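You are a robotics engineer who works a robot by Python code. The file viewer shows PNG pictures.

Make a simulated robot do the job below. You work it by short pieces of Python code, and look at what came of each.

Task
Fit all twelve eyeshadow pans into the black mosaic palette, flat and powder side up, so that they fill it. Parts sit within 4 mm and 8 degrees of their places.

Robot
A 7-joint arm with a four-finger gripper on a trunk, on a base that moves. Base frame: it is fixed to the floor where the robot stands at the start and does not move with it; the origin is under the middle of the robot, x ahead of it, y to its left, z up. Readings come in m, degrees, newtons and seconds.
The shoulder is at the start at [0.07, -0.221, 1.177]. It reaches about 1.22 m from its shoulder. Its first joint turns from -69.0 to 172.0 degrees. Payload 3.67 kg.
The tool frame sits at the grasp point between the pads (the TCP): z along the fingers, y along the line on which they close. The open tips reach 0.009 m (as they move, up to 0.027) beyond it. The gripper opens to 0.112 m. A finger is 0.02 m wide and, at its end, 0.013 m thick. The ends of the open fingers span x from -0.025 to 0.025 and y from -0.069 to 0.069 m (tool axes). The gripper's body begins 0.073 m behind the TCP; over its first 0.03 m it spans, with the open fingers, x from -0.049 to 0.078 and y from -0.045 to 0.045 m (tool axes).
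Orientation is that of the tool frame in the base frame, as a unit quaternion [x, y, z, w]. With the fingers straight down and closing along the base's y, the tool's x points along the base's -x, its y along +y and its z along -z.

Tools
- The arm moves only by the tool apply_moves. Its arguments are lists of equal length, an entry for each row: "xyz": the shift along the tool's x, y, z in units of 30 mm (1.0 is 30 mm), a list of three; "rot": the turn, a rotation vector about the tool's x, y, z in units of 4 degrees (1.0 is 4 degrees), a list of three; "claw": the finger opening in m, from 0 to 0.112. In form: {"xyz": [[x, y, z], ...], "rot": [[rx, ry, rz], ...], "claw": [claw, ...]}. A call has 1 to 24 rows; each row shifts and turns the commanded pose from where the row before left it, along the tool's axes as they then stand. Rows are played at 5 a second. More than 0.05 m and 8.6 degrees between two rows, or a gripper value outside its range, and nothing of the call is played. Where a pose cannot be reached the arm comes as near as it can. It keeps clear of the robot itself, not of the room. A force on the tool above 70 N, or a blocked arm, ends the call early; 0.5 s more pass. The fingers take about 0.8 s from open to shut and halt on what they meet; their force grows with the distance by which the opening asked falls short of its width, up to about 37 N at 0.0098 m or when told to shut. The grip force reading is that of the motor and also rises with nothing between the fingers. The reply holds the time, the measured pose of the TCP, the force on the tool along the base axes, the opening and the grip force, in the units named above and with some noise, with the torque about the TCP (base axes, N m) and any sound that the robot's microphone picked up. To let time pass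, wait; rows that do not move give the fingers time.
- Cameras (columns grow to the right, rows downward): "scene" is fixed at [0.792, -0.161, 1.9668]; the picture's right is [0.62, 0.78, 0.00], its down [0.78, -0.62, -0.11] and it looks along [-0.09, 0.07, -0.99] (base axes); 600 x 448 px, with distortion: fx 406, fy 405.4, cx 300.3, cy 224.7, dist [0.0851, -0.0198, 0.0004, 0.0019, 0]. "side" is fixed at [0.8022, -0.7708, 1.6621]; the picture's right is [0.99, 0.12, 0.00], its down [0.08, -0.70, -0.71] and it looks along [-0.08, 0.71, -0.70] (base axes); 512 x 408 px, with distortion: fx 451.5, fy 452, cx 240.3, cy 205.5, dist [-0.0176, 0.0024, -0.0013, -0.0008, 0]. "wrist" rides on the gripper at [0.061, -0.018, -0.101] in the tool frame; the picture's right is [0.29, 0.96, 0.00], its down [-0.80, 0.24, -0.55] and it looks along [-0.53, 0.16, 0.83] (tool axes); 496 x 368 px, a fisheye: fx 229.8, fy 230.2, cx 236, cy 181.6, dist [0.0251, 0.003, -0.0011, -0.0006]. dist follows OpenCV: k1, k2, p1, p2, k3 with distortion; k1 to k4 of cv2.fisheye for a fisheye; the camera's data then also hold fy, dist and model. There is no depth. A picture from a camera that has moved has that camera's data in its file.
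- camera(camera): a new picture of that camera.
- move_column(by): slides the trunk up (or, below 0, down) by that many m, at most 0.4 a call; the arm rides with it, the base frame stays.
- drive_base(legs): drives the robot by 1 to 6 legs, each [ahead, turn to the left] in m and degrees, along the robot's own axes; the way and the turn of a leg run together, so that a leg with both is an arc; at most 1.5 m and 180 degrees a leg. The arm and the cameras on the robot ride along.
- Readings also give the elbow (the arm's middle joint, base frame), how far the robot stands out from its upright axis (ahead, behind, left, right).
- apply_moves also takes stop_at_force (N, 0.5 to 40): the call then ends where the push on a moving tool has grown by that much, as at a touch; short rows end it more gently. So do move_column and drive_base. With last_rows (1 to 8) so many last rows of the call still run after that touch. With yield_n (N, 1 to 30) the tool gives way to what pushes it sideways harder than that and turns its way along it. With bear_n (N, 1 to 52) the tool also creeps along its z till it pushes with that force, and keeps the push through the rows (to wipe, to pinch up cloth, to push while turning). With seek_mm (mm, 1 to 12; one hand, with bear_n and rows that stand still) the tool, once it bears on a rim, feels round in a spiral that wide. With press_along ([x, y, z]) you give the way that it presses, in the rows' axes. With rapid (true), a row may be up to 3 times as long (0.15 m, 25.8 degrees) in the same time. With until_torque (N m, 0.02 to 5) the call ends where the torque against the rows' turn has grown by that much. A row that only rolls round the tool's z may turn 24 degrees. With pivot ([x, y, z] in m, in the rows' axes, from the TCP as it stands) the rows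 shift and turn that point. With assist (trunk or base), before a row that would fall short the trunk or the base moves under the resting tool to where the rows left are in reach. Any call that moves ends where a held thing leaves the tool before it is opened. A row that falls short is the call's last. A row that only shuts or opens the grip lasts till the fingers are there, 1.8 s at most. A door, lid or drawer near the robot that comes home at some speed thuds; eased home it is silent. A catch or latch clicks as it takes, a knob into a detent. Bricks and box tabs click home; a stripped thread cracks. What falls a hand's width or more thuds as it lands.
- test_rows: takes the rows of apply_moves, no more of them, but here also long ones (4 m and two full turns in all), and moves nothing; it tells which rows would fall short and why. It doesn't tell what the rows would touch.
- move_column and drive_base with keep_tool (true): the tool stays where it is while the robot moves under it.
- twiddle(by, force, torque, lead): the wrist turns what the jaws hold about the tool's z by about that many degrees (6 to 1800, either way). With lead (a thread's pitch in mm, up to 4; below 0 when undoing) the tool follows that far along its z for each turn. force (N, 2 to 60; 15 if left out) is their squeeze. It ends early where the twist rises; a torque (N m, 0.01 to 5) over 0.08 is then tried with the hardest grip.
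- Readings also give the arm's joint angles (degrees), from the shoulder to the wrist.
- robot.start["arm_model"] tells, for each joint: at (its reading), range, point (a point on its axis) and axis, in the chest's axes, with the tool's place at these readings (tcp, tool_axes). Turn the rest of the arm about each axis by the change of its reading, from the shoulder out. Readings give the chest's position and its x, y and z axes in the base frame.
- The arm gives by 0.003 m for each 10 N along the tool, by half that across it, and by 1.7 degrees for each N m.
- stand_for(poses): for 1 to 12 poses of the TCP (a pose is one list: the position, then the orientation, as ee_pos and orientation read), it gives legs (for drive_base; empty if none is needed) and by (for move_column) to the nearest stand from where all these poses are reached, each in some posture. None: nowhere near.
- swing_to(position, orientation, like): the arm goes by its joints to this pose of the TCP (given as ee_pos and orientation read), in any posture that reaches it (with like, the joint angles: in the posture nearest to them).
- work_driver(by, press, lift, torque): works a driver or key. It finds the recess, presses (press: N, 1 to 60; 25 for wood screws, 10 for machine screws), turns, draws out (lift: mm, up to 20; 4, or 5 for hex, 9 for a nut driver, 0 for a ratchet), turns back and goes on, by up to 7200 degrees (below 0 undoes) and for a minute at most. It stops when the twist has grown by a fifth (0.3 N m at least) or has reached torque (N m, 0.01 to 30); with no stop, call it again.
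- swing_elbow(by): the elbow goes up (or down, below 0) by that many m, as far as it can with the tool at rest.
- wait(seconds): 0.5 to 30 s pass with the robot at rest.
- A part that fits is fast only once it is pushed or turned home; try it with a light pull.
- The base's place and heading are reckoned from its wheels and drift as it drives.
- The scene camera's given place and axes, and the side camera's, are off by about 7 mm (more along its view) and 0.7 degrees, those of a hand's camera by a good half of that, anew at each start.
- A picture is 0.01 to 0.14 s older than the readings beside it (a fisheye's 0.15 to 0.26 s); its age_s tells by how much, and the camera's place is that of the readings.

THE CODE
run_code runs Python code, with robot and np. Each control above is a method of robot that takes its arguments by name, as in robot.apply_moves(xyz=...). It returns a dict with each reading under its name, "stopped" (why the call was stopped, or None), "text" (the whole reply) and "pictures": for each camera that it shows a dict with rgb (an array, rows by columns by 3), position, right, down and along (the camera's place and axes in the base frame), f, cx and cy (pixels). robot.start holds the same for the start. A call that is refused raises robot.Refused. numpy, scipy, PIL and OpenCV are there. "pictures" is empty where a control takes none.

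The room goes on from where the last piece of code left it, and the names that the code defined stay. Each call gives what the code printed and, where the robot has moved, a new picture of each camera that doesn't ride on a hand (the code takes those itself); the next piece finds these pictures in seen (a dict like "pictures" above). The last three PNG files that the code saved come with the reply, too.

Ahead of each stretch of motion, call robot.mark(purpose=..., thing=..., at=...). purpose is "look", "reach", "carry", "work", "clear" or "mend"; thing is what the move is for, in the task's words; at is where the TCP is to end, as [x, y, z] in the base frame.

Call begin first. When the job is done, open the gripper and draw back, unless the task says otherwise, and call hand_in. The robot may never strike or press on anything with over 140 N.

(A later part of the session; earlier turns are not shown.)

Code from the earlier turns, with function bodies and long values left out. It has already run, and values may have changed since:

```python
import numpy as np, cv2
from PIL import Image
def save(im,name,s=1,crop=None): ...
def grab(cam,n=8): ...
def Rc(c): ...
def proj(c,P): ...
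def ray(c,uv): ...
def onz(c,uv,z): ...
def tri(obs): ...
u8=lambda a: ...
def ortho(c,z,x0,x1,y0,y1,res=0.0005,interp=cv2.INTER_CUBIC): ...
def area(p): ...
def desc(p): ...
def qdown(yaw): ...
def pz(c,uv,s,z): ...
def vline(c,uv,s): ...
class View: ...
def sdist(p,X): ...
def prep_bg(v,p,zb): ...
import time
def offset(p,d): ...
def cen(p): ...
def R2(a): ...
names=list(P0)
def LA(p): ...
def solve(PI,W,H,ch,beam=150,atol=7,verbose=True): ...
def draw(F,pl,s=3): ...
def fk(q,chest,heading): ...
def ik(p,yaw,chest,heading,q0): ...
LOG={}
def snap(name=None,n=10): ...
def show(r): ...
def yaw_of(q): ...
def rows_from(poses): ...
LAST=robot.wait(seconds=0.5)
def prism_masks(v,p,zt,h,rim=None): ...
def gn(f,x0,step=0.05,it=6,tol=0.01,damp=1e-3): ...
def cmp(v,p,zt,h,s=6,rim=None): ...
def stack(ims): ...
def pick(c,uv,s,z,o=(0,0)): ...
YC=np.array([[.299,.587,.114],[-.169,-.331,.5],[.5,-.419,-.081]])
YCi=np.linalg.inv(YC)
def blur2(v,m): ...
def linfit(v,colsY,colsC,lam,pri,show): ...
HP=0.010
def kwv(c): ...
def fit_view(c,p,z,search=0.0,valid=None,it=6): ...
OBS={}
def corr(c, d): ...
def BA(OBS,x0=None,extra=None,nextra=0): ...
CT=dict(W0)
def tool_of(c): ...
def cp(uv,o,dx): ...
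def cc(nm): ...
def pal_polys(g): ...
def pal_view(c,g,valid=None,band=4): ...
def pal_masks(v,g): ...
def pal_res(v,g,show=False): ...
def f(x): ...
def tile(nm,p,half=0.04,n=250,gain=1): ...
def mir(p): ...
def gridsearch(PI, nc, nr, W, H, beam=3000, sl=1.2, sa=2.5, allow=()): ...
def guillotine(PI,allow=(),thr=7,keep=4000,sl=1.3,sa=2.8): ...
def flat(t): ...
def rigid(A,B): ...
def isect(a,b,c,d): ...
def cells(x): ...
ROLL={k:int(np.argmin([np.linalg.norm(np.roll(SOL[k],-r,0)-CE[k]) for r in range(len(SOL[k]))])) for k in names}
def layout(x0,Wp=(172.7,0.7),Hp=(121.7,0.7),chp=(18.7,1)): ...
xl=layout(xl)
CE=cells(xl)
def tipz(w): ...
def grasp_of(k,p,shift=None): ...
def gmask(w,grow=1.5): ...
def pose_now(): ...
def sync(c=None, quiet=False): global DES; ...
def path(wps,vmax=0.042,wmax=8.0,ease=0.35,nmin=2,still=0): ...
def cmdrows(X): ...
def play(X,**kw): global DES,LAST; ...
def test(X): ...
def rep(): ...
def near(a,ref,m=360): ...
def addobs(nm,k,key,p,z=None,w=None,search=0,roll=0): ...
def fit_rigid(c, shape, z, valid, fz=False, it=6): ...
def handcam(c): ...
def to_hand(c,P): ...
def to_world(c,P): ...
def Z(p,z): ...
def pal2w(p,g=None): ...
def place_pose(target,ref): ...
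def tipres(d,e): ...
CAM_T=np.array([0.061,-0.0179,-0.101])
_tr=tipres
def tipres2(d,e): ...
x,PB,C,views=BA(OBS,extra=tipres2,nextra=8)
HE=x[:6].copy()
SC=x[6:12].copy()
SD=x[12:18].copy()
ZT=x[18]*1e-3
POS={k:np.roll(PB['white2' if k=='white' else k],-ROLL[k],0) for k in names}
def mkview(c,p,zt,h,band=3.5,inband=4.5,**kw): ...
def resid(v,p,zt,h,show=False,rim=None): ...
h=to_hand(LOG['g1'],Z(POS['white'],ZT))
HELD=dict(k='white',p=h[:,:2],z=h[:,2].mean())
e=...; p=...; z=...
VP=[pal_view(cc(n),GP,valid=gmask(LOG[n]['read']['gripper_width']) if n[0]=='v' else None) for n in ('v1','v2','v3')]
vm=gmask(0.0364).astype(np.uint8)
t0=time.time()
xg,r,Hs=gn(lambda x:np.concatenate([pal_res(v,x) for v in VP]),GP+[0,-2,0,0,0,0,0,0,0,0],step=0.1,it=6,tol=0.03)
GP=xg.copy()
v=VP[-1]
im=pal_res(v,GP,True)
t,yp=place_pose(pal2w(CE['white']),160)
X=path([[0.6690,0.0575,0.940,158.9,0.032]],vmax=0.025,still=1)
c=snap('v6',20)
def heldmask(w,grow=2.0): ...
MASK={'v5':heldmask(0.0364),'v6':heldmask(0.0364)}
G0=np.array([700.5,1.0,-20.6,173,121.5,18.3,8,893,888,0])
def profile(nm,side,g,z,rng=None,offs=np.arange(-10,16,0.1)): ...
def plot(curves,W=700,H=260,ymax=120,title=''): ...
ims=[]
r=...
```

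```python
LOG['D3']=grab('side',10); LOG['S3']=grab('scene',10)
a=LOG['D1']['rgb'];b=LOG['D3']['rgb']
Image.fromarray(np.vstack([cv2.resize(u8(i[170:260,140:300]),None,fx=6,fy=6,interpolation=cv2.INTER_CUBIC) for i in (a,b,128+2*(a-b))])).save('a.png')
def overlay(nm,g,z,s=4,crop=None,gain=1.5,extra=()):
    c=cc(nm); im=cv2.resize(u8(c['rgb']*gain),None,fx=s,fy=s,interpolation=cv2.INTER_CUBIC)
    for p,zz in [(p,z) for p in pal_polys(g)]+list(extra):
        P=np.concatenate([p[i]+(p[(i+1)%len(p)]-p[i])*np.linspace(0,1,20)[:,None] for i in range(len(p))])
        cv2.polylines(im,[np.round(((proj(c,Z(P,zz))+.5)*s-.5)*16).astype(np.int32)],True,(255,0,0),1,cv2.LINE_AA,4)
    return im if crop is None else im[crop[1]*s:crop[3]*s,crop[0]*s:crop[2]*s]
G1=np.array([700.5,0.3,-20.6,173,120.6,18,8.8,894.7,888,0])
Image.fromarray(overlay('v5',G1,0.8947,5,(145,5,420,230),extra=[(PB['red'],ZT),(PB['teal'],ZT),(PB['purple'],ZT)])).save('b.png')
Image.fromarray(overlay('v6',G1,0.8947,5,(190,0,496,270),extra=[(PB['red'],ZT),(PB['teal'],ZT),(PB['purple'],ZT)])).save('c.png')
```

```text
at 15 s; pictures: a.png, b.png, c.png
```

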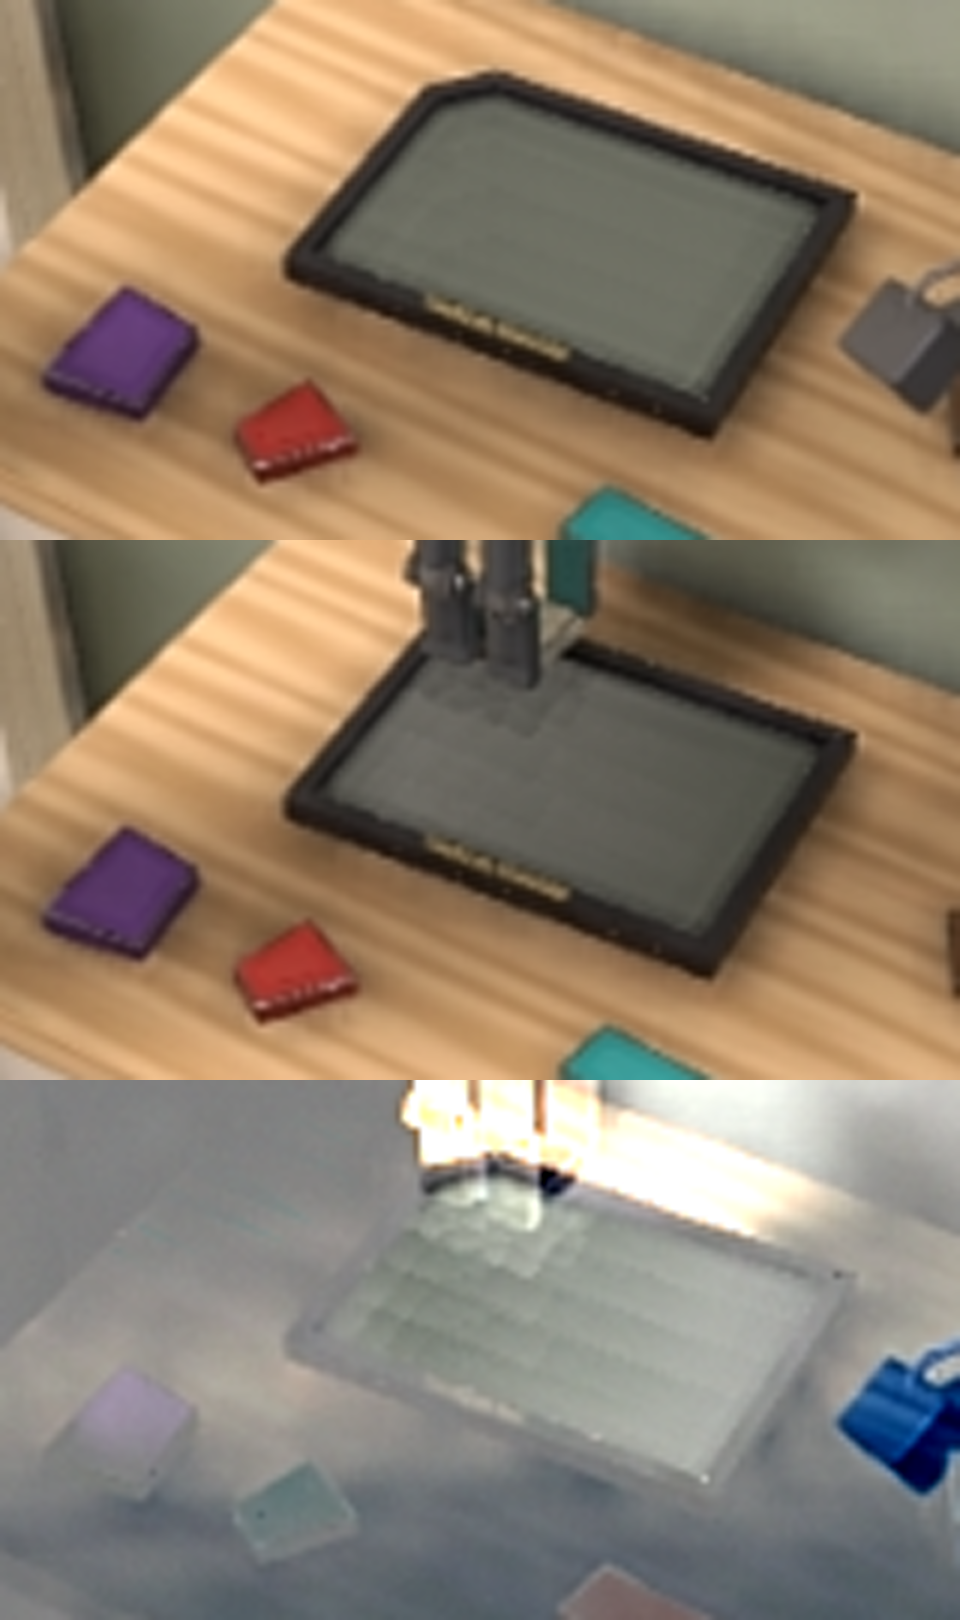

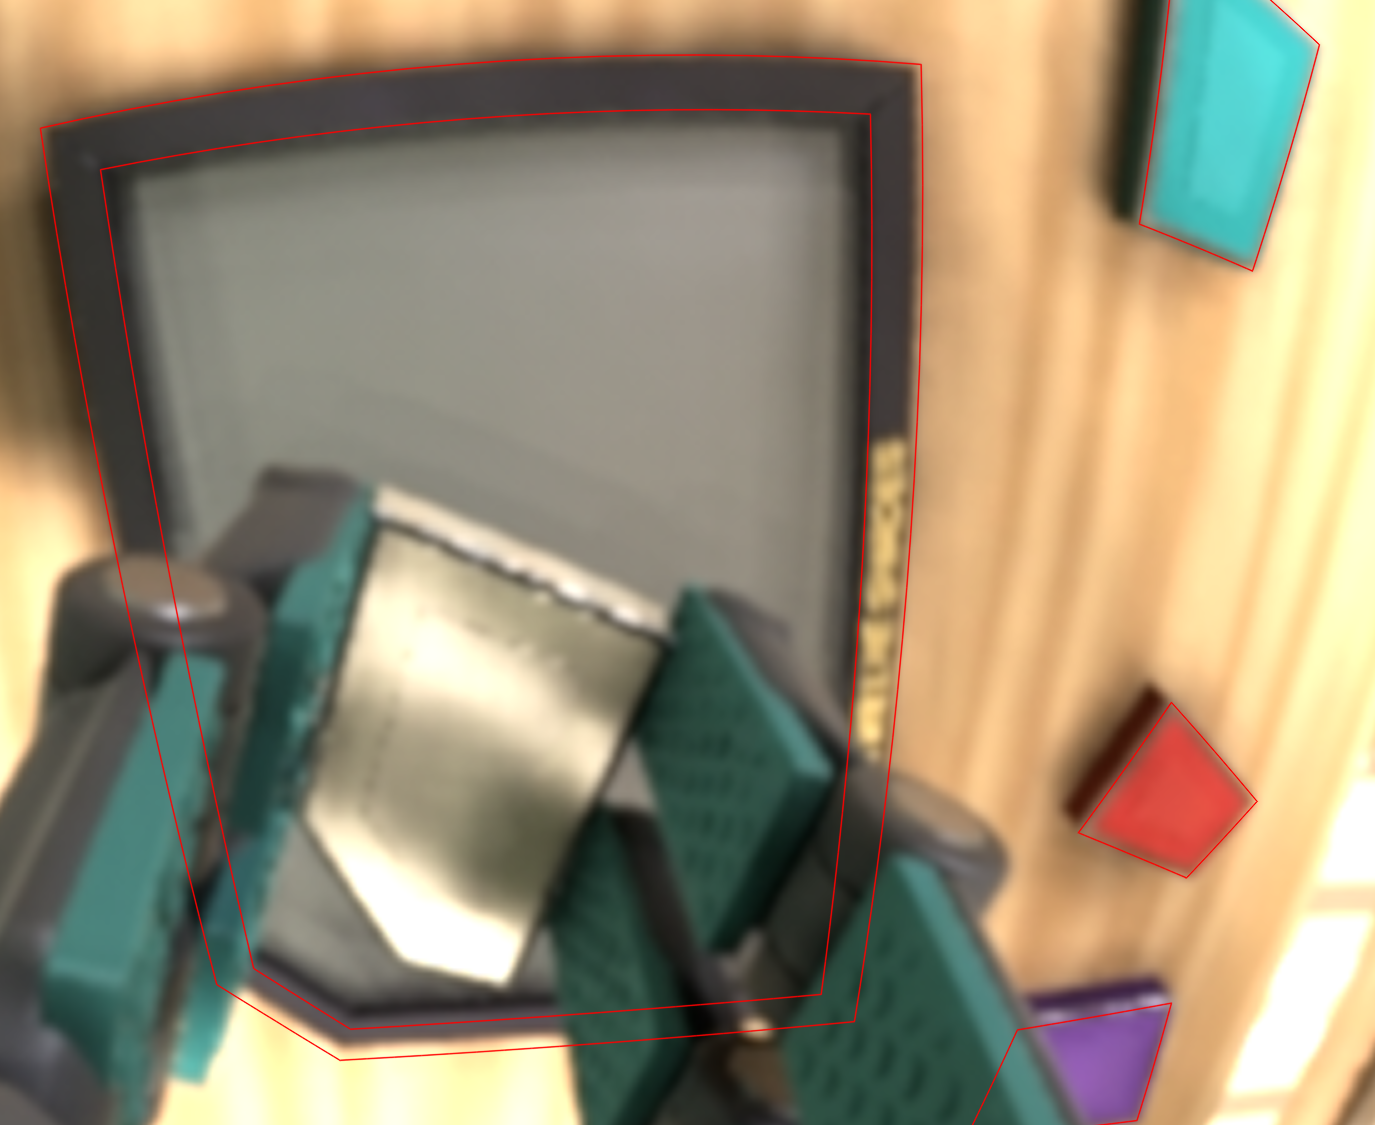

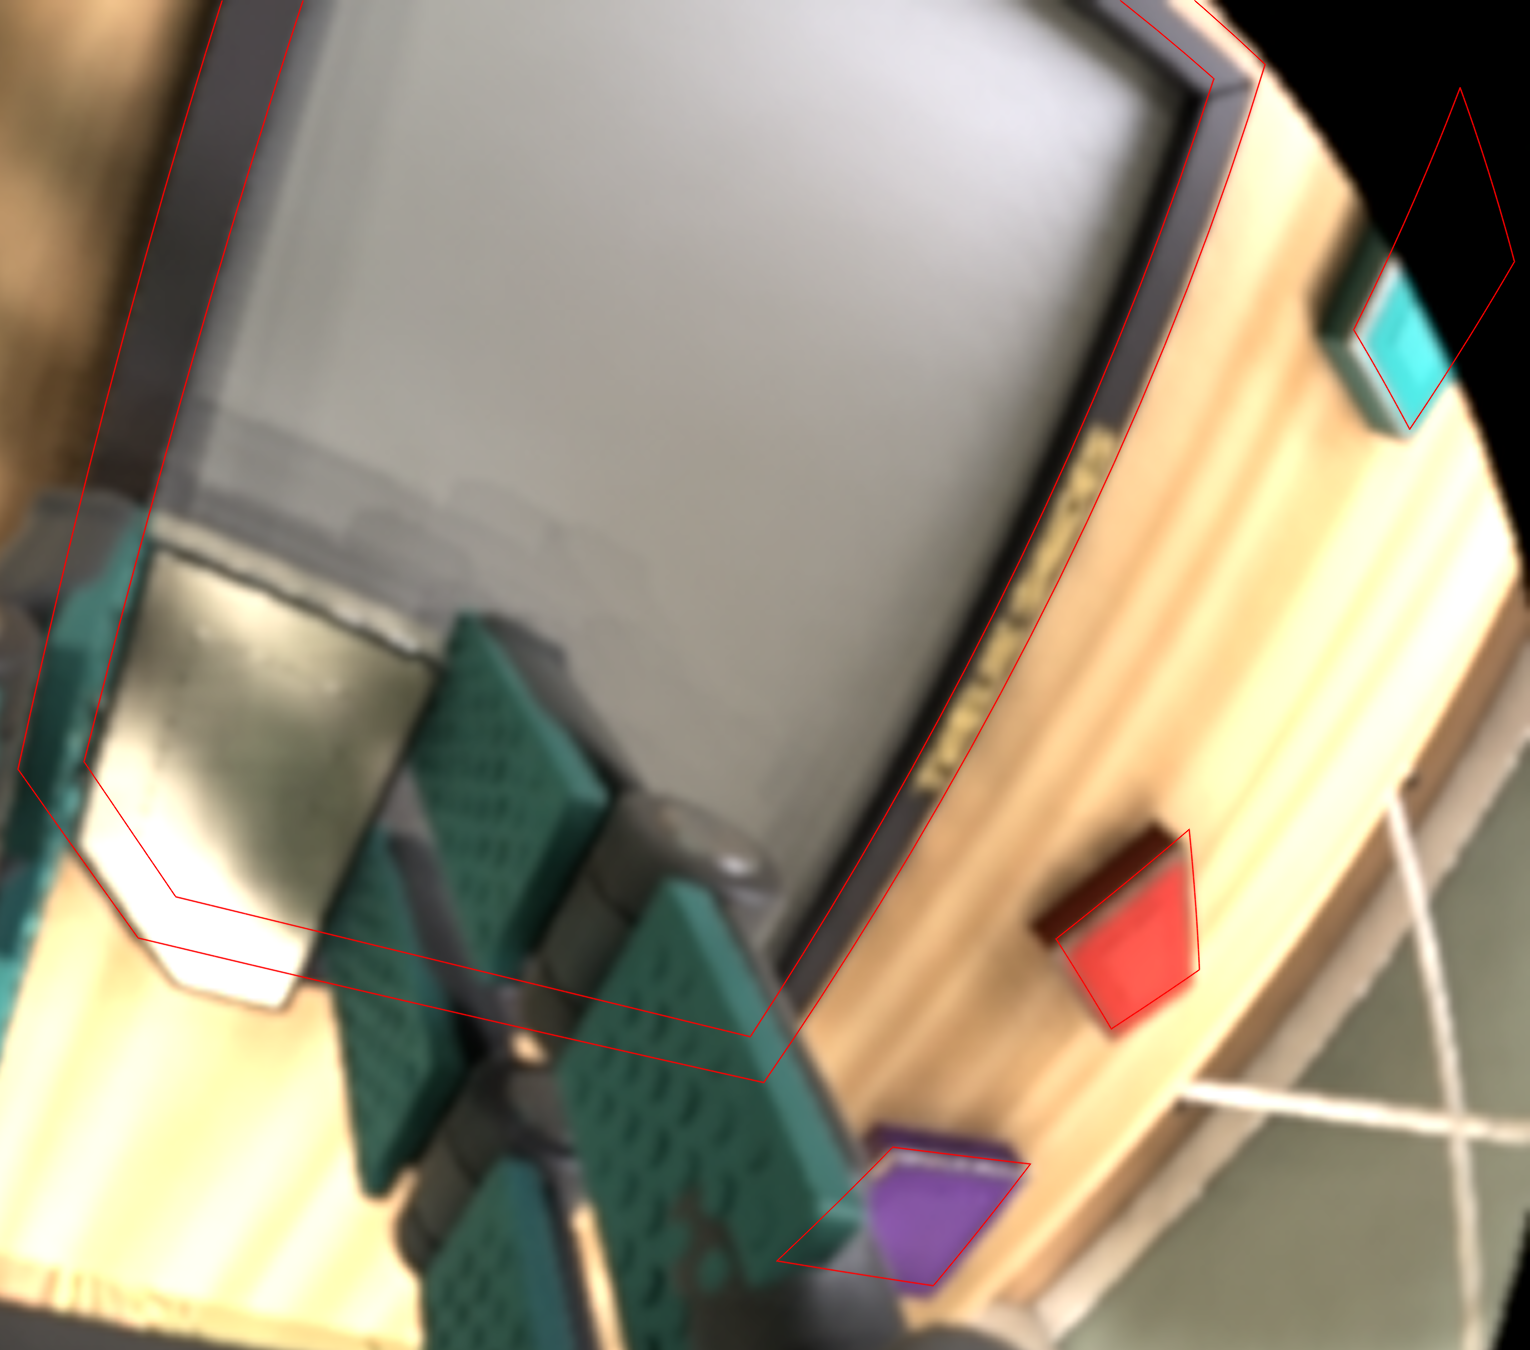

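```python
print(LAST['ee_pos'])
LAST=robot.wait(seconds=0.5); print(LAST['ee_pos']); c=snap('v7',20); sync(c); MASK['v7']=MASK['v6']
print(LOG['v6']['position'],c['position'],LOG['v6']['along'],c['along'])
save(u8(128+3*(c['rgb']-LOG['v6']['rgb'])),'a.png',2)
for nm in ('v2','v3','v4','g0','g1','v5','v6','v7'):
    r=LOG[nm]['read']; P,R,_=fk(r['joint angles'],np.array(r['chest position']),0); p,R2_=tool_of(LOG[nm])
    print(nm,'ee-cam',((np.array(r['ee_pos'])-p)*1000).round(1),'fk-cam',((P-p)*1000).round(1),r['chest position'],r['chest axes'][0],r['robot x, y, heading'])
```

```text
[0.6669, 0.0578, 0.9386]
[0.667, 0.058, 0.939]
at [0.6664 0.058  0.9411] off mm [-0.93 -0.45  1.46] deg [-0.08  0.08 -0.11] tilt/yaw err [-0.09 -0.11  0.02]
[0.7295 0.0527 1.0418] [0.7296 0.0529 1.0422] [-0.55047621  0.04038526 -0.83387347] [-0.55020749  0.04061552 -0.83403962]
v2 ee-cam [0.1 1.5 0.8] fk-cam [0.7 1.7 1.1] [0.0918, -0.0001, 1.1774] [1.0, 0.0002, 0.0001] [0.0939, -0.0002, -0.1]
v3 ee-cam [-0.2  1.6 -1.3] fk-cam [-0.4  2.  -1.2] [0.0922, -0.0001, 1.1773] [1.0, 0.0003, -0.0002] [0.0939, -0.0002, -0.1]
v4 ee-cam [-0.4  1.5  0.4] fk-cam [-0.4  1.4  0.5] [0.0922, -0.0001, 1.1773] [1.0, 0.0003, -0.0002] [0.0939, -0.0002, -0.1]
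g0 ee-cam [-0.3  0.9 -1.2] fk-cam [ 0.2  1.  -0.4] [0.0921, -0.0002, 1.1773] [1.0, 0.0003, -0.0002] [0.0939, -0.0002, -0.1]
g1 ee-cam [-0.7  0.6 -0.9] fk-cam [ 0.1  1.1 -0.2] [0.0922, -0.0001, 1.1773] [1.0, 0.0003, -0.0002] [0.0939, -0.0002, -0.1]
v5 ee-cam [-2.  -0.1 -1. ] fk-cam [-0.8  1.1  0.6] [0.0919, 0.0003, 1.177] [1.0, 0.0004, 0.0] [0.0939, -0.0002, -0.1]
v6 ee-cam [ 0.6  0.  -2.1] fk-cam [ 0.3  0.4 -0.7] [0.0911, -0.0003, 1.1768] [1.0, 0.0002, -0.0004] [0.0939, -0.0002, -0.1]
v7 ee-cam [ 0.6  0.  -2.1] fk-cam [-0.   0.3 -1.1] [0.0909, -0.0002, 1.1768] [1.0, 0.0004, -0.0002] [0.0939, -0.0002, -0.1]
at 15 s; pictures: scene, side, a.png
```

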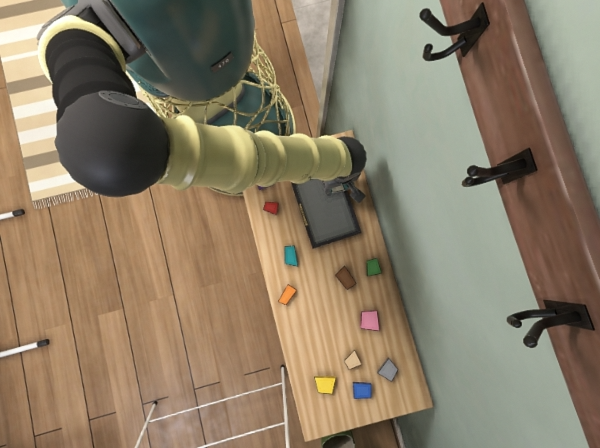

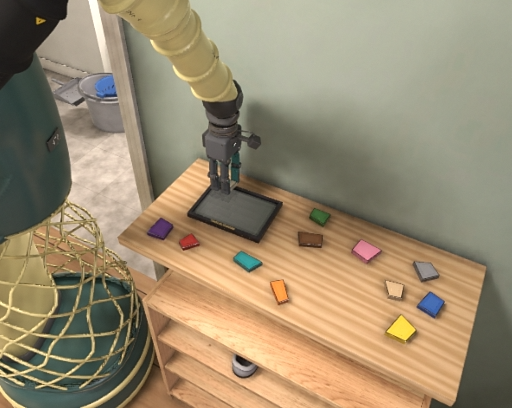

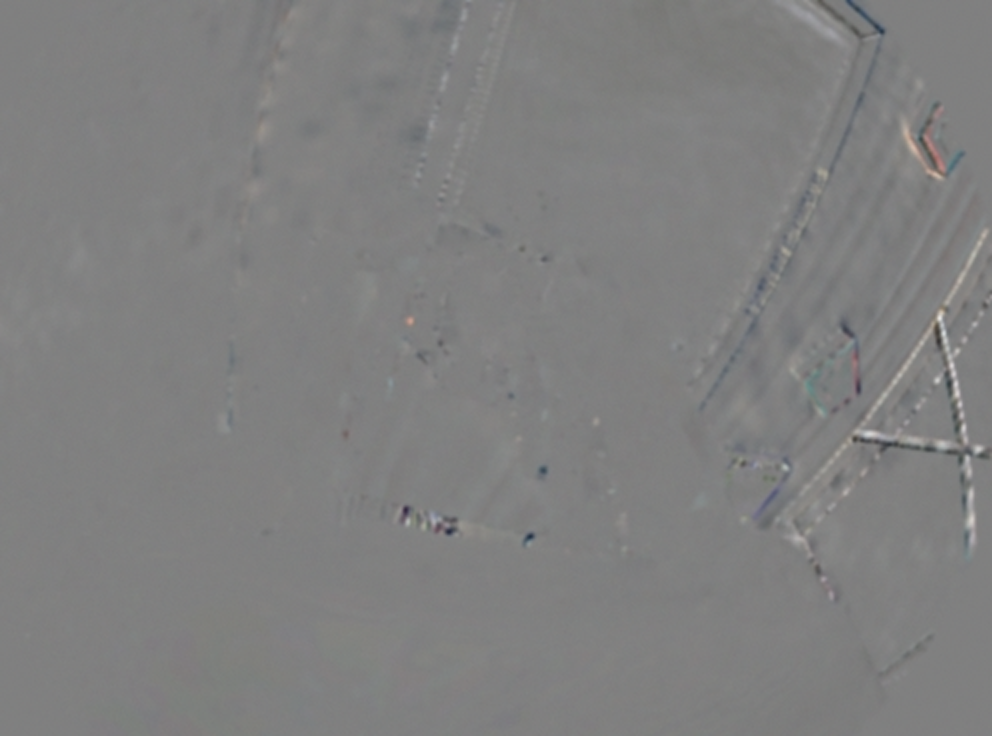

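```python
from scipy.ndimage import gaussian_filter1d
def edge_pts(c,mask,A,B,z,pol,win=2.5,seg=0.018,ming=2.0,trim=0.004,skip=None):
    # A->B: an edge (CCW polygon); pol +1: brighter outward. Returns [(uv, strength, offset mm, tan, s)]
    L=np.linalg.norm(B-A); e=(B-A)/L; n=np.array([e[1],-e[0]]); out=[]
    Y=np.asarray(c['rgb'],np.float32)@YC[0].astype(np.float32); mf=mask.astype(np.float32)
    s=np.arange(trim,L-trim,0.0005); uv0=proj(c,Z(A+s[:,None]*e,z)); uv1=proj(c,Z(A+s[:,None]*e+n*0.001,z)); uv2=proj(c,Z(A+(s[:,None]+0.001)*e,z))
    t=uv2-uv0; t/=np.linalg.norm(t,axis=1,keepdims=True); ppm=abs(t[:,0]*(uv1-uv0)[:,1]-t[:,1]*(uv1-uv0)[:,0])
    k=np.arange(-win-1.5,win+1.51,0.1)
    P=A+s[:,None,None]*e+(k[None,:,None]/ppm[:,None,None])*1e-3*n; uv=proj(c,Z(P.reshape(-1,2),z)).reshape(len(s),len(k),2).astype(np.float32)
    im=cv2.remap(Y,uv[...,0],uv[...,1],cv2.INTER_CUBIC); ok=cv2.remap(mf,uv[...,0],uv[...,1],cv2.INTER_NEAREST).min(1)>0
    if skip is not None: ok&=~skip(s,L)
    m=max(1,int(round(L/seg))); 
    for ii in np.array_split(np.arange(len(s)),m):
        ii=ii[ok[ii]]
        if len(ii)<8: continue
        g=pol*gaussian_filter1d(im[ii].mean(0),4,order=1,mode='nearest')*10; w=abs(k)<=win; j=np.flatnonzero(w)[np.argmax(g[w])]
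        if abs(k[j])>win-0.15 or g[j]<ming: continue
        kk=k[j]+0.1*0.5*(g[j-1]-g[j+1])/(g[j-1]-2*g[j]+g[j+1]); sm=s[ii].mean(); o=kk/ppm[ii].mean(); Pm=A+sm*e+o*1e-3*n
        out.append((proj(c,np.r_[Pm,z]),g[j],o,((Pm-c['position'][:2])@n)/(c['position'][2]-z),sm))
    return out
letter=lambda s,L:abs(s-L/2)<0.037
EO=[]
for nm in ('v0','v1','v2','v3','v5','v7','S0','D1'):
    c=cc(nm); m=MASK.get(nm,np.ones(c['rgb'].shape[:2],bool)); Fi,Fo=pal_polys(G1)
    for side in range(5):
        for kind,Pp in (('out',Fo),('in',Fi)):
            A,B=Pp[side],Pp[(side+1)%5]; e=(B-A)/np.linalg.norm(B-A); n=np.array([e[1],-e[0]]); tn=((A-c['position'][:2])@n)/(c['position'][2]-0.8947)
            if kind=='out':
                if tn<-0.02: continue
                pol=1
            else:
                if nm not in('v3','v5','v7','v2'): continue
                if 0.12<tn<0.3: continue
                pol=1 if tn>0.2 else -1
            r=edge_pts(c,m,A,B,0.8947,pol,win=3.5 if nm in('v5','v7') else 2,seg=0.025,skip=letter if side==0 else None)
            if r: print(nm,side,kind,'tan %.2f'%tn,' '.join('%d:%.1f(%d)'%(q[4]*1000,q[2],q[1]) for q in r))
            EO+=[(nm,side,kind,q[0],q[1]) for q in r]
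```

```text
v0 1 out tan 0.18 14:-0.1(29) 36:-0.1(26) 58:-0.2(27)
v0 2 out tan 0.97 85:-2.6(32) 107:-2.5(35) 129:-2.1(33) 152:-1.9(31)
v0 3 out tan 0.90 16:-3.0(33)
v0 4 out tan 0.36 14:-2.0(28) 36:-1.9(23) 57:-2.0(23) 79:-1.8(22) 100:-2.0(24)
v1 2 out tan 0.88 15:-0.1(24) 38:-0.1(28) 61:-0.1(33) 84:0.3(32) 107:0.4(36) 129:0.5(34) 152:0.4(35)
v1 3 out tan 1.00 16:0.5(39)
v1 4 out tan 0.60 14:0.4(36) 36:0.4(30) 57:0.5(30) 79:0.2(25) 100:0.6(22)
v2 0 in tan -0.68 134:-0.0(14) 157:0.1(14)
v2 1 in tan -0.59 15:1.8(16) 38:1.6(17) 60:1.6(16) 83:1.5(14) 105:0.9(6)
v2 2 out tan 1.23 15:-1.0(35) 38:-1.3(37) 61:-1.4(42) 84:-1.4(47) 107:-1.3(49) 129:-1.3(48) 146:-1.2(46)
v3 0 in tan -0.91 134:0.3(16) 157:0.5(15)
v3 1 in tan -1.03 15:0.4(17) 38:0.0(18) 60:-0.4(15) 83:-0.4(12) 105:-3.4(5)
v3 2 out tan 1.67 15:0.4(43) 38:0.8(39) 61:0.6(40) 84:0.7(45) 98:0.4(51)
v5 0 out tan 0.40 137:-1.1(24) 153:-1.1(22) 175:-0.9(22)
v5 0 in tan 0.35 134:-0.1(5) 157:-0.1(5)
v5 1 out tan 0.12 14:-0.3(13) 36:-0.2(12) 58:-0.0(11) 80:0.0(10) 123:-0.1(11)
v5 3 out tan 0.78 20:-2.8(40)
v5 4 out tan 0.89 14:-3.5(42) 35:-3.3(40)
v7 0 out tan 0.90 41:-0.3(20) 54:-0.4(24) 137:-0.3(35) 153:-0.2(33) 173:-0.0(32)
v7 0 in tan 0.83 39:0.1(9) 134:0.2(14) 157:0.2(21)
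v7 1 in tan 0.57 10:-2.3(20)
v7 2 out tan 0.06 121:-0.3(2)
v7 2 in tan 0.00 65:-0.2(7) 90:-0.1(9) 109:0.3(10)
S0 2 out tan 0.20 15:2.4(19) 38:2.5(14) 61:2.0(15) 84:1.8(12) 107:1.7(18) 129:1.8(23) 152:1.7(33)
S0 3 out tan 0.28 16:1.2(45)
S0 4 out tan 0.22 14:0.3(42) 36:0.7(31) 57:0.1(35) 79:0.1(39) 100:-0.0(42)
D1 2 out tan 1.00 15:1.0(63) 38:0.8(77) 61:1.2(87) 84:0.9(81) 107:1.6(87) 129:1.4(79) 152:1.1(79)
D1 3 out tan 1.10 16:-0.5(88)
D1 4 out tan 0.58 14:-1.8(84) 36:-1.7(77) 57:-1.6(78) 79:-1.6(74) 100:-1.6(75)
at 15 s; pictures: none, as the robot has not moved
```

```python
o,pr,*_=profile('v7',0,G1,0.8947,rng=(130,165),offs=np.arange(4,16,0.1)); y=pr@YC[0]
for gm in (1,1.5,2.2):
    g=np.gradient((y/255)**gm); j=np.argmax(g); h=np.flatnonzero(g>g[j]*0.3); print(gm,o[j].round(2),(o[h[0]]-o[j]).round(2),(o[h[-1]]-o[j]).round(2))
for k in ('red','teal','purple'):
    c=cc('v7'); p,z,v,e=fit_rigid(c,PB[k]+[-0.002,0.0005],ZT,gmask(0.0364)); print(k,((p-PB[k])*1000).round(1).tolist(),e)
    if k=='red': OBS['v7',k]=dict(uv=proj(c,Z(p,ZT)),q=p)
def BA2(OBS,EO,x0=None,sp=1.0,sr=0.08,verbose=True):
    keys=sorted({k for _,k in OBS}); views=sorted({n for n,_ in OBS if LOG[n]['model']=='fisheye'}|{e[0] for e in EO if LOG[e[0]]['model']=='fisheye'})
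    n0=19+8+10; idx={}; n=n0+6*len(views); init=np.zeros(n); init[:6]=HE;init[6:12]=SC;init[12:18]=SD;init[18]=ZT*1000; init[27:35]=G1[:8]; ini=[]
    for k in keys:
        q=[o['q'] for (nm,kk),o in OBS.items() if kk==k][0]; idx[k]=slice(n,n+q.size); n+=q.size; ini.append(q.ravel()*1000)
    init=np.r_[init,np.concatenate(ini)]
    grp={}
    for e in EO: grp.setdefault(e[:3],[]).append(e[3])
    loc={k:ray(LOG[k[0]],np.array(v))@Rc(LOG[k[0]]).T for k,v in grp.items()}
    def cams(x):
        C={}
        for nm in {n for n,_ in OBS}|set(views):
            if nm[0]=='S': C[nm]=corr(LOG[nm],x[6:12])
            elif nm[0]=='D': C[nm]=corr(LOG[nm],x[12:18])
            else: i=n0+6*views.index(nm); C[nm]=corr(LOG[nm],x[:6]+x[i:i+6])
        return C
    def f(x,pr=False):
        C=cams(x); r=[x[:3]/4,x[3:6]/0.4,x[6:9]/12,x[9:12]/.7,x[12:15]/12,x[15:18]/.7,tipres2(x[:6],x[19:27]),x[35:37]/0.3]
        for i,nm in enumerate(views):
            s=2 if nm=='v0' else 1; r.append(x[n0+6*i:n0+6+6*i]/(s*np.array([sp]*3+[sr]*3)))
        for (nm,k),o in OBS.items():
            p=x[idx[k]].reshape(-1,2)*1e-3; d=(proj(C[nm],Z(p,x[18]*1e-3))-o['uv']).ravel()/(o.get('s',0.45) if nm[0] not in 'SD' else 0.25)
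            r.append(d/(1+(d/2)**2)**0.25)
        Fi,Fo=pal_polys(np.r_[x[27:35],0,0])
        for (nm,side,kind),q in loc.items():
            Pp=Z(Fo if kind=='out' else Fi,x[34]*1e-3)-C[nm]['position']; N=np.cross(Pp[side],Pp[(side+1)%5]); N/=np.linalg.norm(N)
            d=(q@Rc(C[nm]))@N*C[nm]['f']
            if kind=='out': d=d-(x[35] if nm[0] not in 'SD' else x[36])
            if pr: print(nm,side,kind,d.round(2))
            d=d/(0.3 if kind=='out' else 0.5); r.append(d/(1+(d/1.5)**2)**0.25)
        return np.concatenate(r)
    x,r,Hs=gn(f,init,step=0.01,it=10,tol=0.005,damp=1e-7); sd=np.sqrt(np.diag(np.linalg.inv(Hs)))
    print('rms',np.sqrt(np.mean(r**2)).round(2),'hand',x[:6].round(2),sd[:6].round(2),'z',x[18].round(2),sd[18].round(2),'tips',x[19:27].round(2)); print('palette',x[27:37].round(2),sd[27:37].round(2))
    PV={nm:x[n0+6*i:n0+6+6*i] for i,nm in enumerate(views)}
    if verbose:
        for nm in views: print(nm,'world shift',(PV[nm][:3]@Rc(LOG[nm])).round(2),(PV[nm][3:]@Rc(LOG[nm])).round(2),'ee-cam',((np.array(LOG[nm]['read']['ee_pos'])-tool_of(LOG[nm])[0])*1000).round(1))
        f(x,True)
    return x,{k:x[idx[k]].reshape(-1,2)*1e-3 for k in keys},PV
t0=time.time(); x,PB2,PV=BA2(OBS,EO); print(time.time()-t0)
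```

```text
1 8.7 -1.6 1.7
1.5 8.7 -1.4 1.9
2.2 9.1 -1.6 1.6
red [[-3.5, -0.8], [-3.6, -0.9], [-3.5, -1.0], [-3.5, -0.9]] 1.9785169984588515
teal [[-2.3, -1.4], [-2.3, -1.4], [-2.3, -1.5], [-2.2, -1.4]] 3.075161008477763
purple [[-2.9, -0.8], [-3.1, -1.4], [-2.4, -1.6], [-2.2, -1.1]] 1.4959876821061324
rms 0.79 hand [-1.69  1.95  4.46  0.38 -0.16  0.11] [0.48 0.52 0.76 0.08 0.09 0.08] z 891.0 1.09 tips [-0.06  1.2   0.43  0.08  0.3   0.46  0.39 -0.03]
palette [700.79   0.78 -20.72 172.56 120.66  18.47   8.45 894.41  -0.09   0.37] [0.56 0.66 0.14 0.69 0.55 0.59 0.25 1.11 0.19 0.16]
g0 world shift [ 0.18 -0.77 -0.33] [-0.01  0.   -0.01] ee-cam [-0.3  0.9 -1.2]
v0 world shift [0.01 1.09 0.3 ] [ 0.11 -0.02  0.08] ee-cam [-0.8  1.7 -0. ]
v1 world shift [ 0.59  0.29 -1.06] [ 0.03 -0.05 -0.01] ee-cam [-0.9  2.3 -0.6]
v2 world shift [-0.96 -0.4   1.3 ] [ 0.02  0.07 -0.06] ee-cam [0.1 1.5 0.8]
v3 world shift [-0.21  0.81 -0.03] [-0.07 -0.02 -0.07] ee-cam [-0.2  1.6 -1.3]
v4 world shift [-0.05 -0.14 -0.35] [ 0.01  0.05 -0.06] ee-cam [-0.4  1.5  0.4]
v5 world shift [-0.75  0.72  1.04] [0.05 0.04 0.1 ] ee-cam [-2.  -0.1 -1. ]
v7 world shift [ 1.76 -0.24 -0.64] [ 0.02 -0.04  0.05] ee-cam [ 0.6  0.  -2.1]
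v0 1 out [-0.08 -0.11 -0.18]
v0 2 out [-0.15 -0.12 -0.03  0.01]
v0 3 out [0.02]
v0 4 out [0.15 0.15 0.1  0.15 0.04]
v1 2 out [-0.15 -0.18 -0.16 -0.06 -0.05  0.01 -0.06]
v1 3 out [0.06]
v1 4 out [0.14 0.13 0.16 0.02 0.2 ]
v2 0 in [0.02 0.07]
v2 1 in [-0.09 -0.19 -0.13 -0.18 -0.48]
v2 2 out [ 0.05 -0.06 -0.08 -0.06 -0.04 -0.02  0.01]
v3 0 in [0.15 0.24]
v3 1 in [ 0.17  0.03 -0.14 -0.14 -1.46]
v3 2 out [0.14 0.25 0.17 0.17 0.08]
v5 0 out [-0.1  -0.06 -0.  ]
v5 0 in [0.42 0.41]
v5 1 out [ 0.07  0.04  0.19  0.15 -0.07]
v5 3 out [-0.11]
v5 4 out [-0.3  -0.23]
v7 0 out [-0.02 -0.08 -0.09  0.    0.1 ]
v7 0 in [ 0.   -0.03 -0.06]
v7 1 in [0.18]
v7 2 out [0.04]
v7 2 in [-0.31 -0.18  0.27]
S0 2 out [0.44 0.44 0.27 0.18 0.14 0.16 0.11]
S0 3 out [0.32]
S0 4 out [ 0.13  0.24  0.04  0.02 -0.05]
D1 2 out [0.12 0.06 0.17 0.1  0.3  0.27 0.19]
D1 3 out [0.05]
D1 4 out [-0.38 -0.34 -0.32 -0.31 -0.32]
10.710868835449219
at 15 s; pictures: none, as the robot has not moved
```

```python
lin=lambda a:255*(np.clip(a,0,255)/255.)**2.2
unlin=lambda a:255*(np.clip(a,0,255)/255.)**(1/2.2)
def linfit(v,colsY,colsC,lam,pri,show):
    if not hasattr(v,'yl'):
        v.yl=lin(v.img[v.sel].astype(float))@YC.T
        Yb=cv2.GaussianBlur(v.img@YC[0].astype(np.float32),(0,0),1.5)[v.sel]; v.wt=1/(2.2*(np.maximum(Yb,45)/255)**1.2); v.wm=np.median(v.wt)
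    y=v.yl*v.wt[:,None]; pri=lin(pri)@YC.T; lam=lam*v.wm**2*np.where(lam>0.25,2,1); rs=[];ims=[];cos=[]
    for cols,ch,wt in ((colsY,[0],1.0),(colsC,[1,2],0.8)):
        A=np.stack([c[v.sel] for c in cols],1).astype(float)*v.wt[:,None]
        co=np.linalg.solve(A.T@A+np.diag(lam),A.T@y[:,ch]+lam[:,None]*pri[:,ch]); cos.append(co)
        rs+=[wt*(y[:,ch]-A@co).ravel(),wt*(np.sqrt(lam[:,None])*(co-pri[:,ch])).ravel()]
        if show: ims.append(np.stack(cols,-1)@co)
    v.co=unlin(np.hstack(cos)@YCi.T)
    if show:
        im=unlin(np.concatenate(ims,-1)@YCi.T); im[~v.sel]=0; return im
    r=np.concatenate(rs); return r/(1+(r/10)**2)**0.25
ims=[]
for nm,key in (('g0','white2'),('v4','white2'),('v3','orange'),('v3','teal'),('v4','brown'),('v5','red')):
    c=cc(nm); p=onz(c,OBS[nm,key]['uv'],ZT)[:,:2]; v=mkview(c,p,ZT,HP,sig=1.1,valid=gmask(LOG[nm]['read']['gripper_width']))
    def f(x):
        v.sig=x[-3]; v.sigc=x[-4]; return resid(v,p+x[:-4].reshape(-1,2)*1e-3,ZT,x[-2]*1e-3,rim=x[-1]*1e-3)
    xx,r,Hs=gn(f,np.r_[np.zeros(p.size),1.0,1.1,10,1.1],it=8,tol=0.02); q=p+xx[:-4].reshape(-1,2)*1e-3
    print(nm,key,*desc(q),xx[-4:].round(2),np.sqrt(np.mean(r**2)).round(1),v.co[3:3+len(p),1].round()); ims.append(cmp(v,q,ZT,xx[-2]*1e-3,4,xx[-1]*1e-3))
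Image.fromarray(stack(ims)).save('a.png')
```

```text
g0 white2 [39.5 25.1 15.5 52.5 36.6] [ 82.5 135.  134.7  93.6  94.2] [0.73 1.07 7.85 1.52] 2.6 [26. 36. 66. 25. 45.]
v4 white2 [39.5 25.1 15.8 52.5 36.9] [ 82.3 135.  135.3  92.9  94.4] [0.77 1.   6.63 1.68] 2.5 [66. 66. 84. 48. 72.]
v3 orange [23.  49.1 28.8 52.8] [ 84.2 102.6  86.7  86.5] [ 0.65  0.98 13.57  1.31] 2.4 [125.  88.  49.  72.]
v3 teal [48.5 37.3 58.3 27. ] [ 93.1 101.7  68.9  96.3] [ 1.15  1.13 10.68  1.08] 2.2 [ 86. 136.  53.  47.]
v4 brown [51.  32.2 57.4 38.5] [94.7 95.  91.4 78.9] [ 0.71  1.04 10.97  1.29] 1.8 [91. 80. 43. 53.]
v5 red [23.6 38.8 35.8 38.4] [ 96.4 101.8  78.4  83.4] [ 0.84  1.31 12.94  1.93] 1.5 [43. 47. 71. 47.]
at 15 s; pictures: a.png
```

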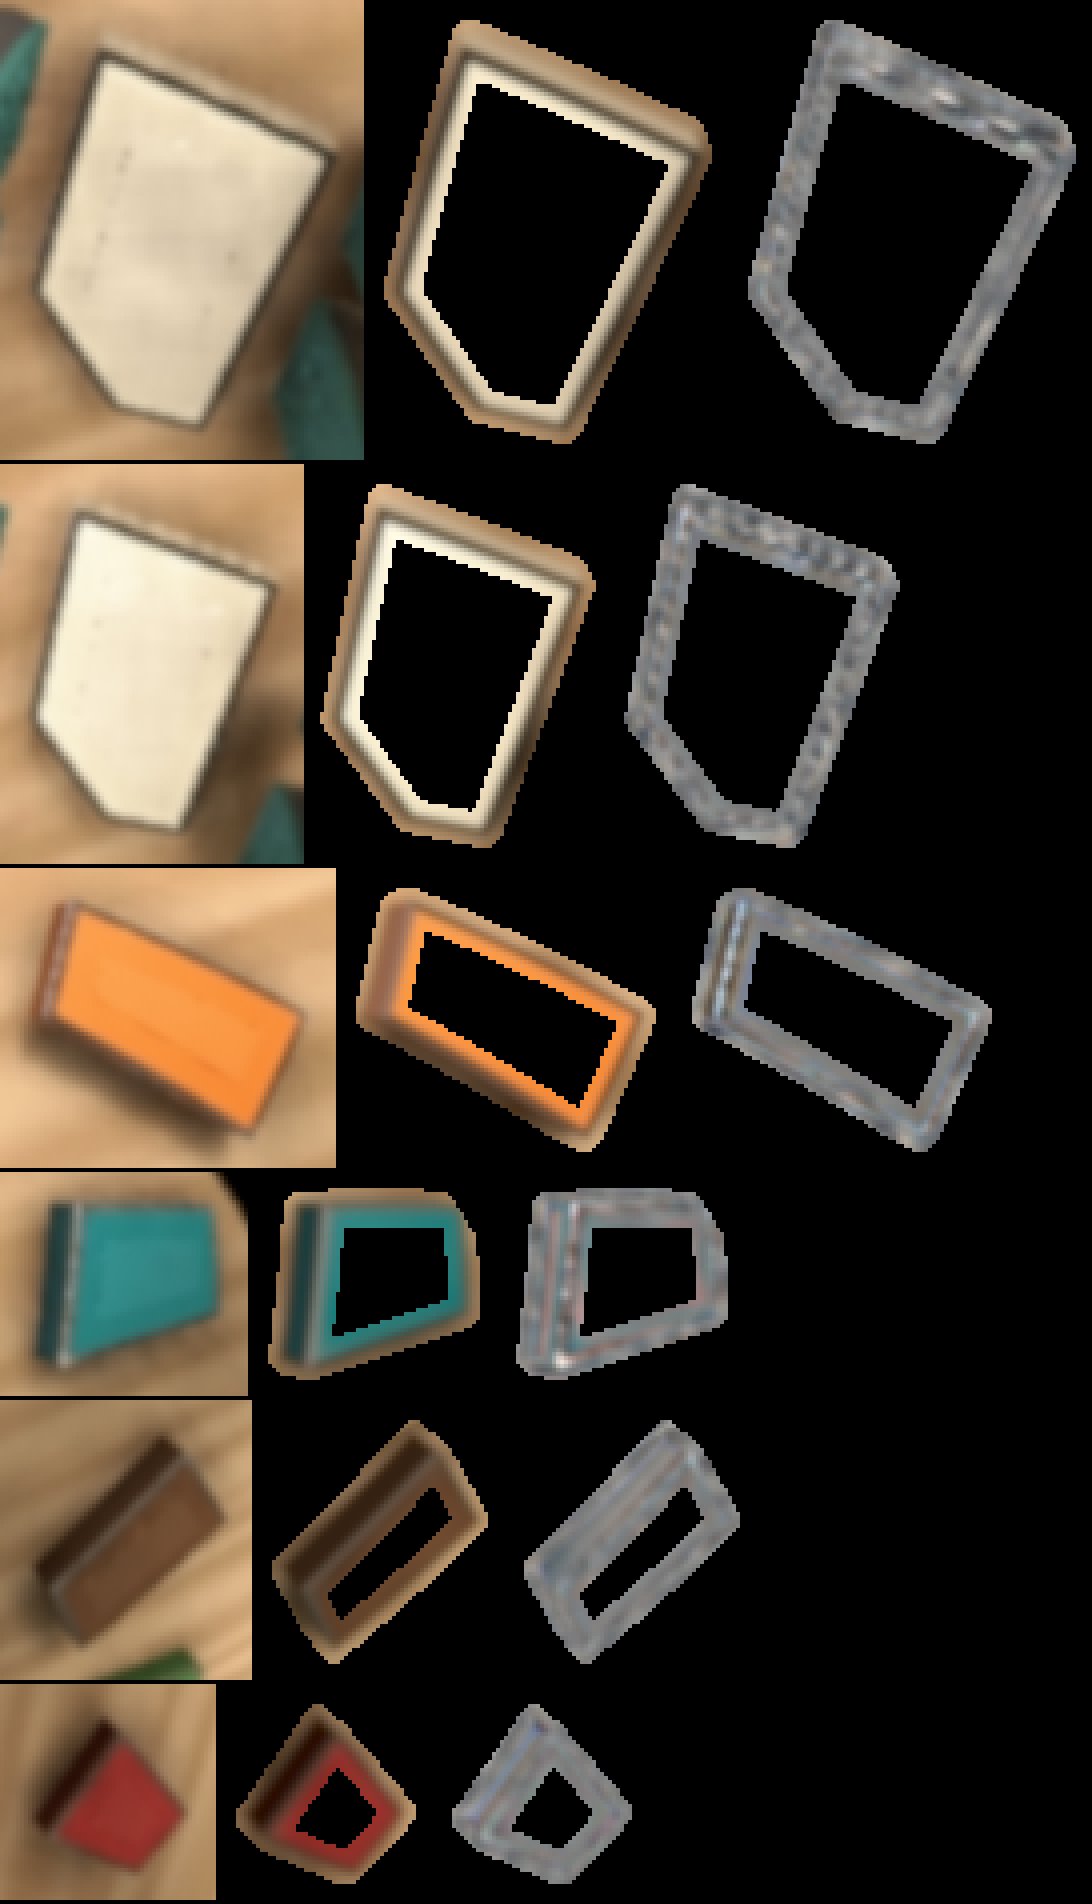

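```python
RIM=0.00145; View.sigc=0.8
def kwv(c): return dict(sig=1.05) if c['model']=='fisheye' else dict(sig=0.35,sharp=0.2)
HE=x[:6].copy(); SC=x[6:12].copy(); SD=x[12:18].copy(); ZT=x[18]*1e-3; PB=PB2; G1=np.r_[x[27:35],888.5,0]
def cc(nm):
    c=LOG[nm] if isinstance(nm,str) else nm
    return corr(c,HE+(PV.get(nm,0) if isinstance(nm,str) else 0)) if c['model']=='fisheye' else corr(c,SC if c['f']==406 else SD)
t0=time.time()
for (nm,key),o in OBS.items():
    c=cc(nm); p=offset(onz(c,o['uv'],ZT)[:,:2],0.0002); val=gmask(LOG[nm]['read']['gripper_width']) if c['model']=='fisheye' else None
    if nm in('v5','v7'): q=fit_rigid(c,p,ZT,val)[0]
    else:
        v=mkview(c,p,ZT,HP,valid=val,**kwv(c))
        xx,r,Hs=gn(lambda x:np.r_[resid(v,p+x.reshape(-1,2)*1e-3,ZT,HP),x*3],np.zeros(p.size),step=0.1,it=4,tol=0.05); q=p+xx.reshape(-1,2)*1e-3
    o['uv']=proj(c,Z(q,ZT)); o['q']=q; o.pop('v',None)
    if key=='white2': o['s']=0.25
print(time.time()-t0)
for nm in ('v5','v7'):
    c=handcam(LOG[nm]); s=OBS['g0','white2']['q']; s=np.roll(s,0,0); R,t=rigid(s,HELD['p']); p,z,v,e=fit_rigid(c,s@R.T+t,HELD['z'],gmask(0.0364,0.5))
    print(nm,(p*1000).round(2).tolist(),[ (h_,round(float(np.sum(resid(v,p,z,h_*1e-3)**2)))) for h_ in (8,9,10,11,12)])
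```

```text
38.34194827079773
v5 [[-23.95, -17.92], [15.38, -17.74], [32.96, 0.03], [32.8, 15.37], [-19.37, 18.18]] [(8, 132026), (9, 130127), (10, 127131), (11, 123637), (12, 121338)]
v7 [[-23.99, -18.04], [15.33, -17.78], [32.88, 0.04], [32.68, 15.38], [-19.5, 18.06]] [(8, 90728), (9, 90371), (10, 89881), (11, 89404), (12, 89348)]
at 15 s; pictures: none, as the robot has not moved
```

```python
def edge_pts(c,mask,A,B,z,pol,win=2.5,seg=0.018,ming=2.0,trim=0.004,skip=None):
    L=np.linalg.norm(B-A); e=(B-A)/L; n=np.array([e[1],-e[0]]); out=[]
    if '_Y' not in c: c['_Y']=(lin(np.asarray(c['rgb'],np.float32))@YC[0]).astype(np.float32)
    Y=c['_Y']; mf=mask.astype(np.float32)
    s=np.arange(trim,L-trim,0.0005); uv0=proj(c,Z(A+s[:,None]*e,z)); uv1=proj(c,Z(A+s[:,None]*e+n*0.001,z)); uv2=proj(c,Z(A+(s[:,None]+0.001)*e,z))
    t=uv2-uv0; t/=np.linalg.norm(t,axis=1,keepdims=True); ppm=abs(t[:,0]*(uv1-uv0)[:,1]-t[:,1]*(uv1-uv0)[:,0])
    k=np.arange(-win-1.5,win+1.51,0.1)
    P=A+s[:,None,None]*e+(k[None,:,None]/ppm[:,None,None])*1e-3*n; uv=proj(c,Z(P.reshape(-1,2),z)).reshape(len(s),len(k),2).astype(np.float32)
    im=cv2.remap(Y,uv[...,0],uv[...,1],cv2.INTER_CUBIC); ok=cv2.remap(mf,uv[...,0],uv[...,1],cv2.INTER_NEAREST).min(1)>0
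    if skip is not None: ok&=~skip(s,L)
    for ii in np.array_split(np.arange(len(s)),max(1,int(round(L/seg)))):
        ii=ii[ok[ii]]
        if len(ii)<6: continue
        pr=im[ii].mean(0); g=pol*gaussian_filter1d(pr,4,order=1,mode='nearest')*10
        pk=[j for j in range(1,len(k)-1) if abs(k[j])<=win and g[j]>g[j-1] and g[j]>=g[j+1] and g[j]>0]
        if not pk: continue
        gg=lambda j:g[j]/(2.2*(max(pr[j],1)/255)**(1.2/2.2)); j=max(pk,key=gg)
        if gg(j)<ming: continue
        kk=k[j]+0.1*0.5*(g[j-1]-g[j+1])/(g[j-1]-2*g[j]+g[j+1]); sm=s[ii].mean(); o=kk/ppm[ii].mean(); Pm=A+sm*e+o*1e-3*n
        out.append((proj(c,np.r_[Pm,z]),gg(j),o,((Pm-c['position'][:2])@n)/(c['position'][2]-z),sm))
    return out
def pal_edges(nm,c,m,g,win=2.5,verbose=True,inner=True):
    out=[]; Fi,Fo=pal_polys(g); zr=g[7]*1e-3
    for side in range(5):
        for kind,Pp in (('out',Fo),('in',Fi)):
            A,B=Pp[side],Pp[(side+1)%5]; e=(B-A)/np.linalg.norm(B-A); n=np.array([e[1],-e[0]]); tn=((A-c['position'][:2])@n)/(c['position'][2]-zr)
            if kind=='out':
                if tn<0.1: continue
                pol=1
            else:
                if not inner or 0.08<tn<0.3 or tn<-0.3: continue
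                pol=1 if tn>0.2 else -1
            r=edge_pts(c,m,A,B,zr,pol,win=win,seg=0.025,skip=letter if side==0 else None,ming=4 if kind=='in' else 10)
            if r and verbose: print(nm,side,kind,'tan %.2f'%tn,' '.join('%d:%.1f(%d)'%(q[4]*1000,q[2],q[1]) for q in r))
            out+=[(nm,side,kind,q[0],q[1]) for q in r]
    return out
EO=[]
for nm in ('v0','v1','v2','v3','v5','v7','S0','D1'):
    c=cc(nm); e=pal_edges(nm,c,MASK.get(nm,np.ones(c['rgb'].shape[:2],bool)),G1,win=2,inner=nm in('v5','v7'),verbose=nm in('v5','v7'))
    EO+=[q for q in e if not(nm=='S0' and q[1]==2) and not (nm=='v5' and q[1]==1)]
x,PB,PV=BA2(OBS,EO,verbose=False)
HE=x[:6].copy(); SC=x[6:12].copy(); SD=x[12:18].copy(); ZT=x[18]*1e-3; G1=np.r_[x[27:35],888.5,0]; GP=G1.copy()
POS={k:np.roll(PB['white2' if k=='white' else k],-ROLL[k],0) for k in names}
MEAS={k:[(POS[k]*1000,0.6)] for k in names}; MEAS['white']=[(POS['white']*1000,0.2)]; MEAS['pink']=[(POS['pink']*1000,2.0)]
xl=layout(xl,(G1[3],0.6),(G1[4],0.5),(G1[5],0.6)); CE=cells(xl)
for k in names:
    p=POS[k]*1000; R,t=rigid(p,CE[k]); print(k,*desc(POS[k]),'res',np.linalg.norm(p@R.T+t-CE[k],axis=1).round(1))
print({k:(v[:3]@Rc(LOG[k])).round(1) for k,v in PV.items()})
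```

```text
v5 0 out tan 0.39 136:0.2(21) 151:0.2(20) 174:0.2(21)
v5 0 in tan 0.35 134:0.5(5) 157:0.5(5)
v5 1 out tan 0.12 14:0.3(12) 36:0.4(12) 58:0.6(10) 80:0.4(10) 123:0.3(10)
v5 3 out tan 0.77 21:0.5(35)
v5 3 in tan 0.72 14:0.2(10)
v5 4 out tan 0.88 14:0.1(38) 35:0.2(36)
v5 4 in tan 0.83 14:0.2(12)
v7 0 out tan 0.89 42:0.3(19) 53:0.4(21) 136:0.3(31) 151:0.3(31) 173:0.4(29)
v7 0 in tan 0.83 40:0.5(8) 134:0.5(12) 157:0.5(17)
v7 1 in tan 0.56 11:0.6(17)
v7 2 in tan 0.00 65:-0.3(7) 89:-0.3(9) 107:-0.0(10)
rms 0.81 hand [-1.91  1.83  4.4   0.34 -0.09  0.11] [0.49 0.53 0.76 0.09 0.09 0.08] z 891.37 1.09 tips [-0.07  1.2   0.43  0.09  0.3   0.47  0.41 -0.07]
palette [700.73   0.65 -20.76 173.24 120.99  18.62   8.25 895.04   0.2    0.54] [0.59 0.67 0.17 0.84 0.78 0.61 0.36 1.17 0.23 0.18]
layout rms 0.37 [173.32 120.91  18.11   0.69   0.84  86.49  76.58  32.25  48.36  58.43  84.1  142.59  53.39  95.   132.94  30.7   74.28 124.33  24.52  78.88 114.82  51.97
  88.34 133.42  58.82  83.49 138.1 ]
purple [44.  38.6 53.4 42.7] [ 90.4 103.3  82.2  84.1] res [0.2 0.5 0.4 0.4]
red [34.8 35.7 24.  39.6] [ 78.2  85.3 102.4  94.2] res [0.2 0.1 0.4 0.5]
teal [47.5 36.5 57.2 26.8] [ 93.4 101.6  69.3  95.7] res [0.  0.2 0.3 0.1]
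orange [29.1 52.8 23.  49.5] [ 85.9  87.   84.7 102.5] res [0.1 0.  0.1 0.1]
white [39.1 24.9 15.4 52.1 36.3] [ 82.4 135.  135.1  93.2  94.3] res [0.  0.  0.  0.  0.1]
yellow [56.9 40.  36.7 41.4] [ 77.3  73.8 109.3  99.5] res [0.1 0.3 0.2 0.1]
blue [38.8 43.2 33.6 47. ] [83.4 90.1 95.9 90.7] res [0.4 0.3 0.1 0.2]
gray [48.2 41.6 35.1 35.5] [ 79.6  80.1  90.  110.4] res [0.5 0.1 0.1 0.4]
tan [24.7 35.1 40.  39.5] [101.8 101.6  84.5  72.1] res [0.4 1.  0.4 0.4]
pink [41.9 49.4 52.1 40.2] [104.3  89.2  79.2  87.3] res [1.7 0.9 1.1 0.2]
brown [51.  30.9 57.1 37.1] [94.7 95.  91.2 79.1] res [0.5 0.3 0.1 0.6]
green [29.4 41.3 38.8 42.9] [ 89.3 103.6  80.5  86.6] res [0.1 0.2 0.1 0. ]
{'g0': array([ 0.2, -0.7, -0.5]), 'v0': array([-0.3,  1.4,  0.2]), 'v1': array([ 0.8,  0.2, -1.2]), 'v2': array([-0.9, -0.5,  1.2]), 'v3': array([-0.4,  0.8, -0.4]), 'v4': array([-0.1, -0.1, -0.4]), 'v5': array([-0.6,  0.5,  1.5]), 'v7': array([ 1.7,  0. , -0.2])}
at 15 s; pictures: none, as the robot has not moved
```

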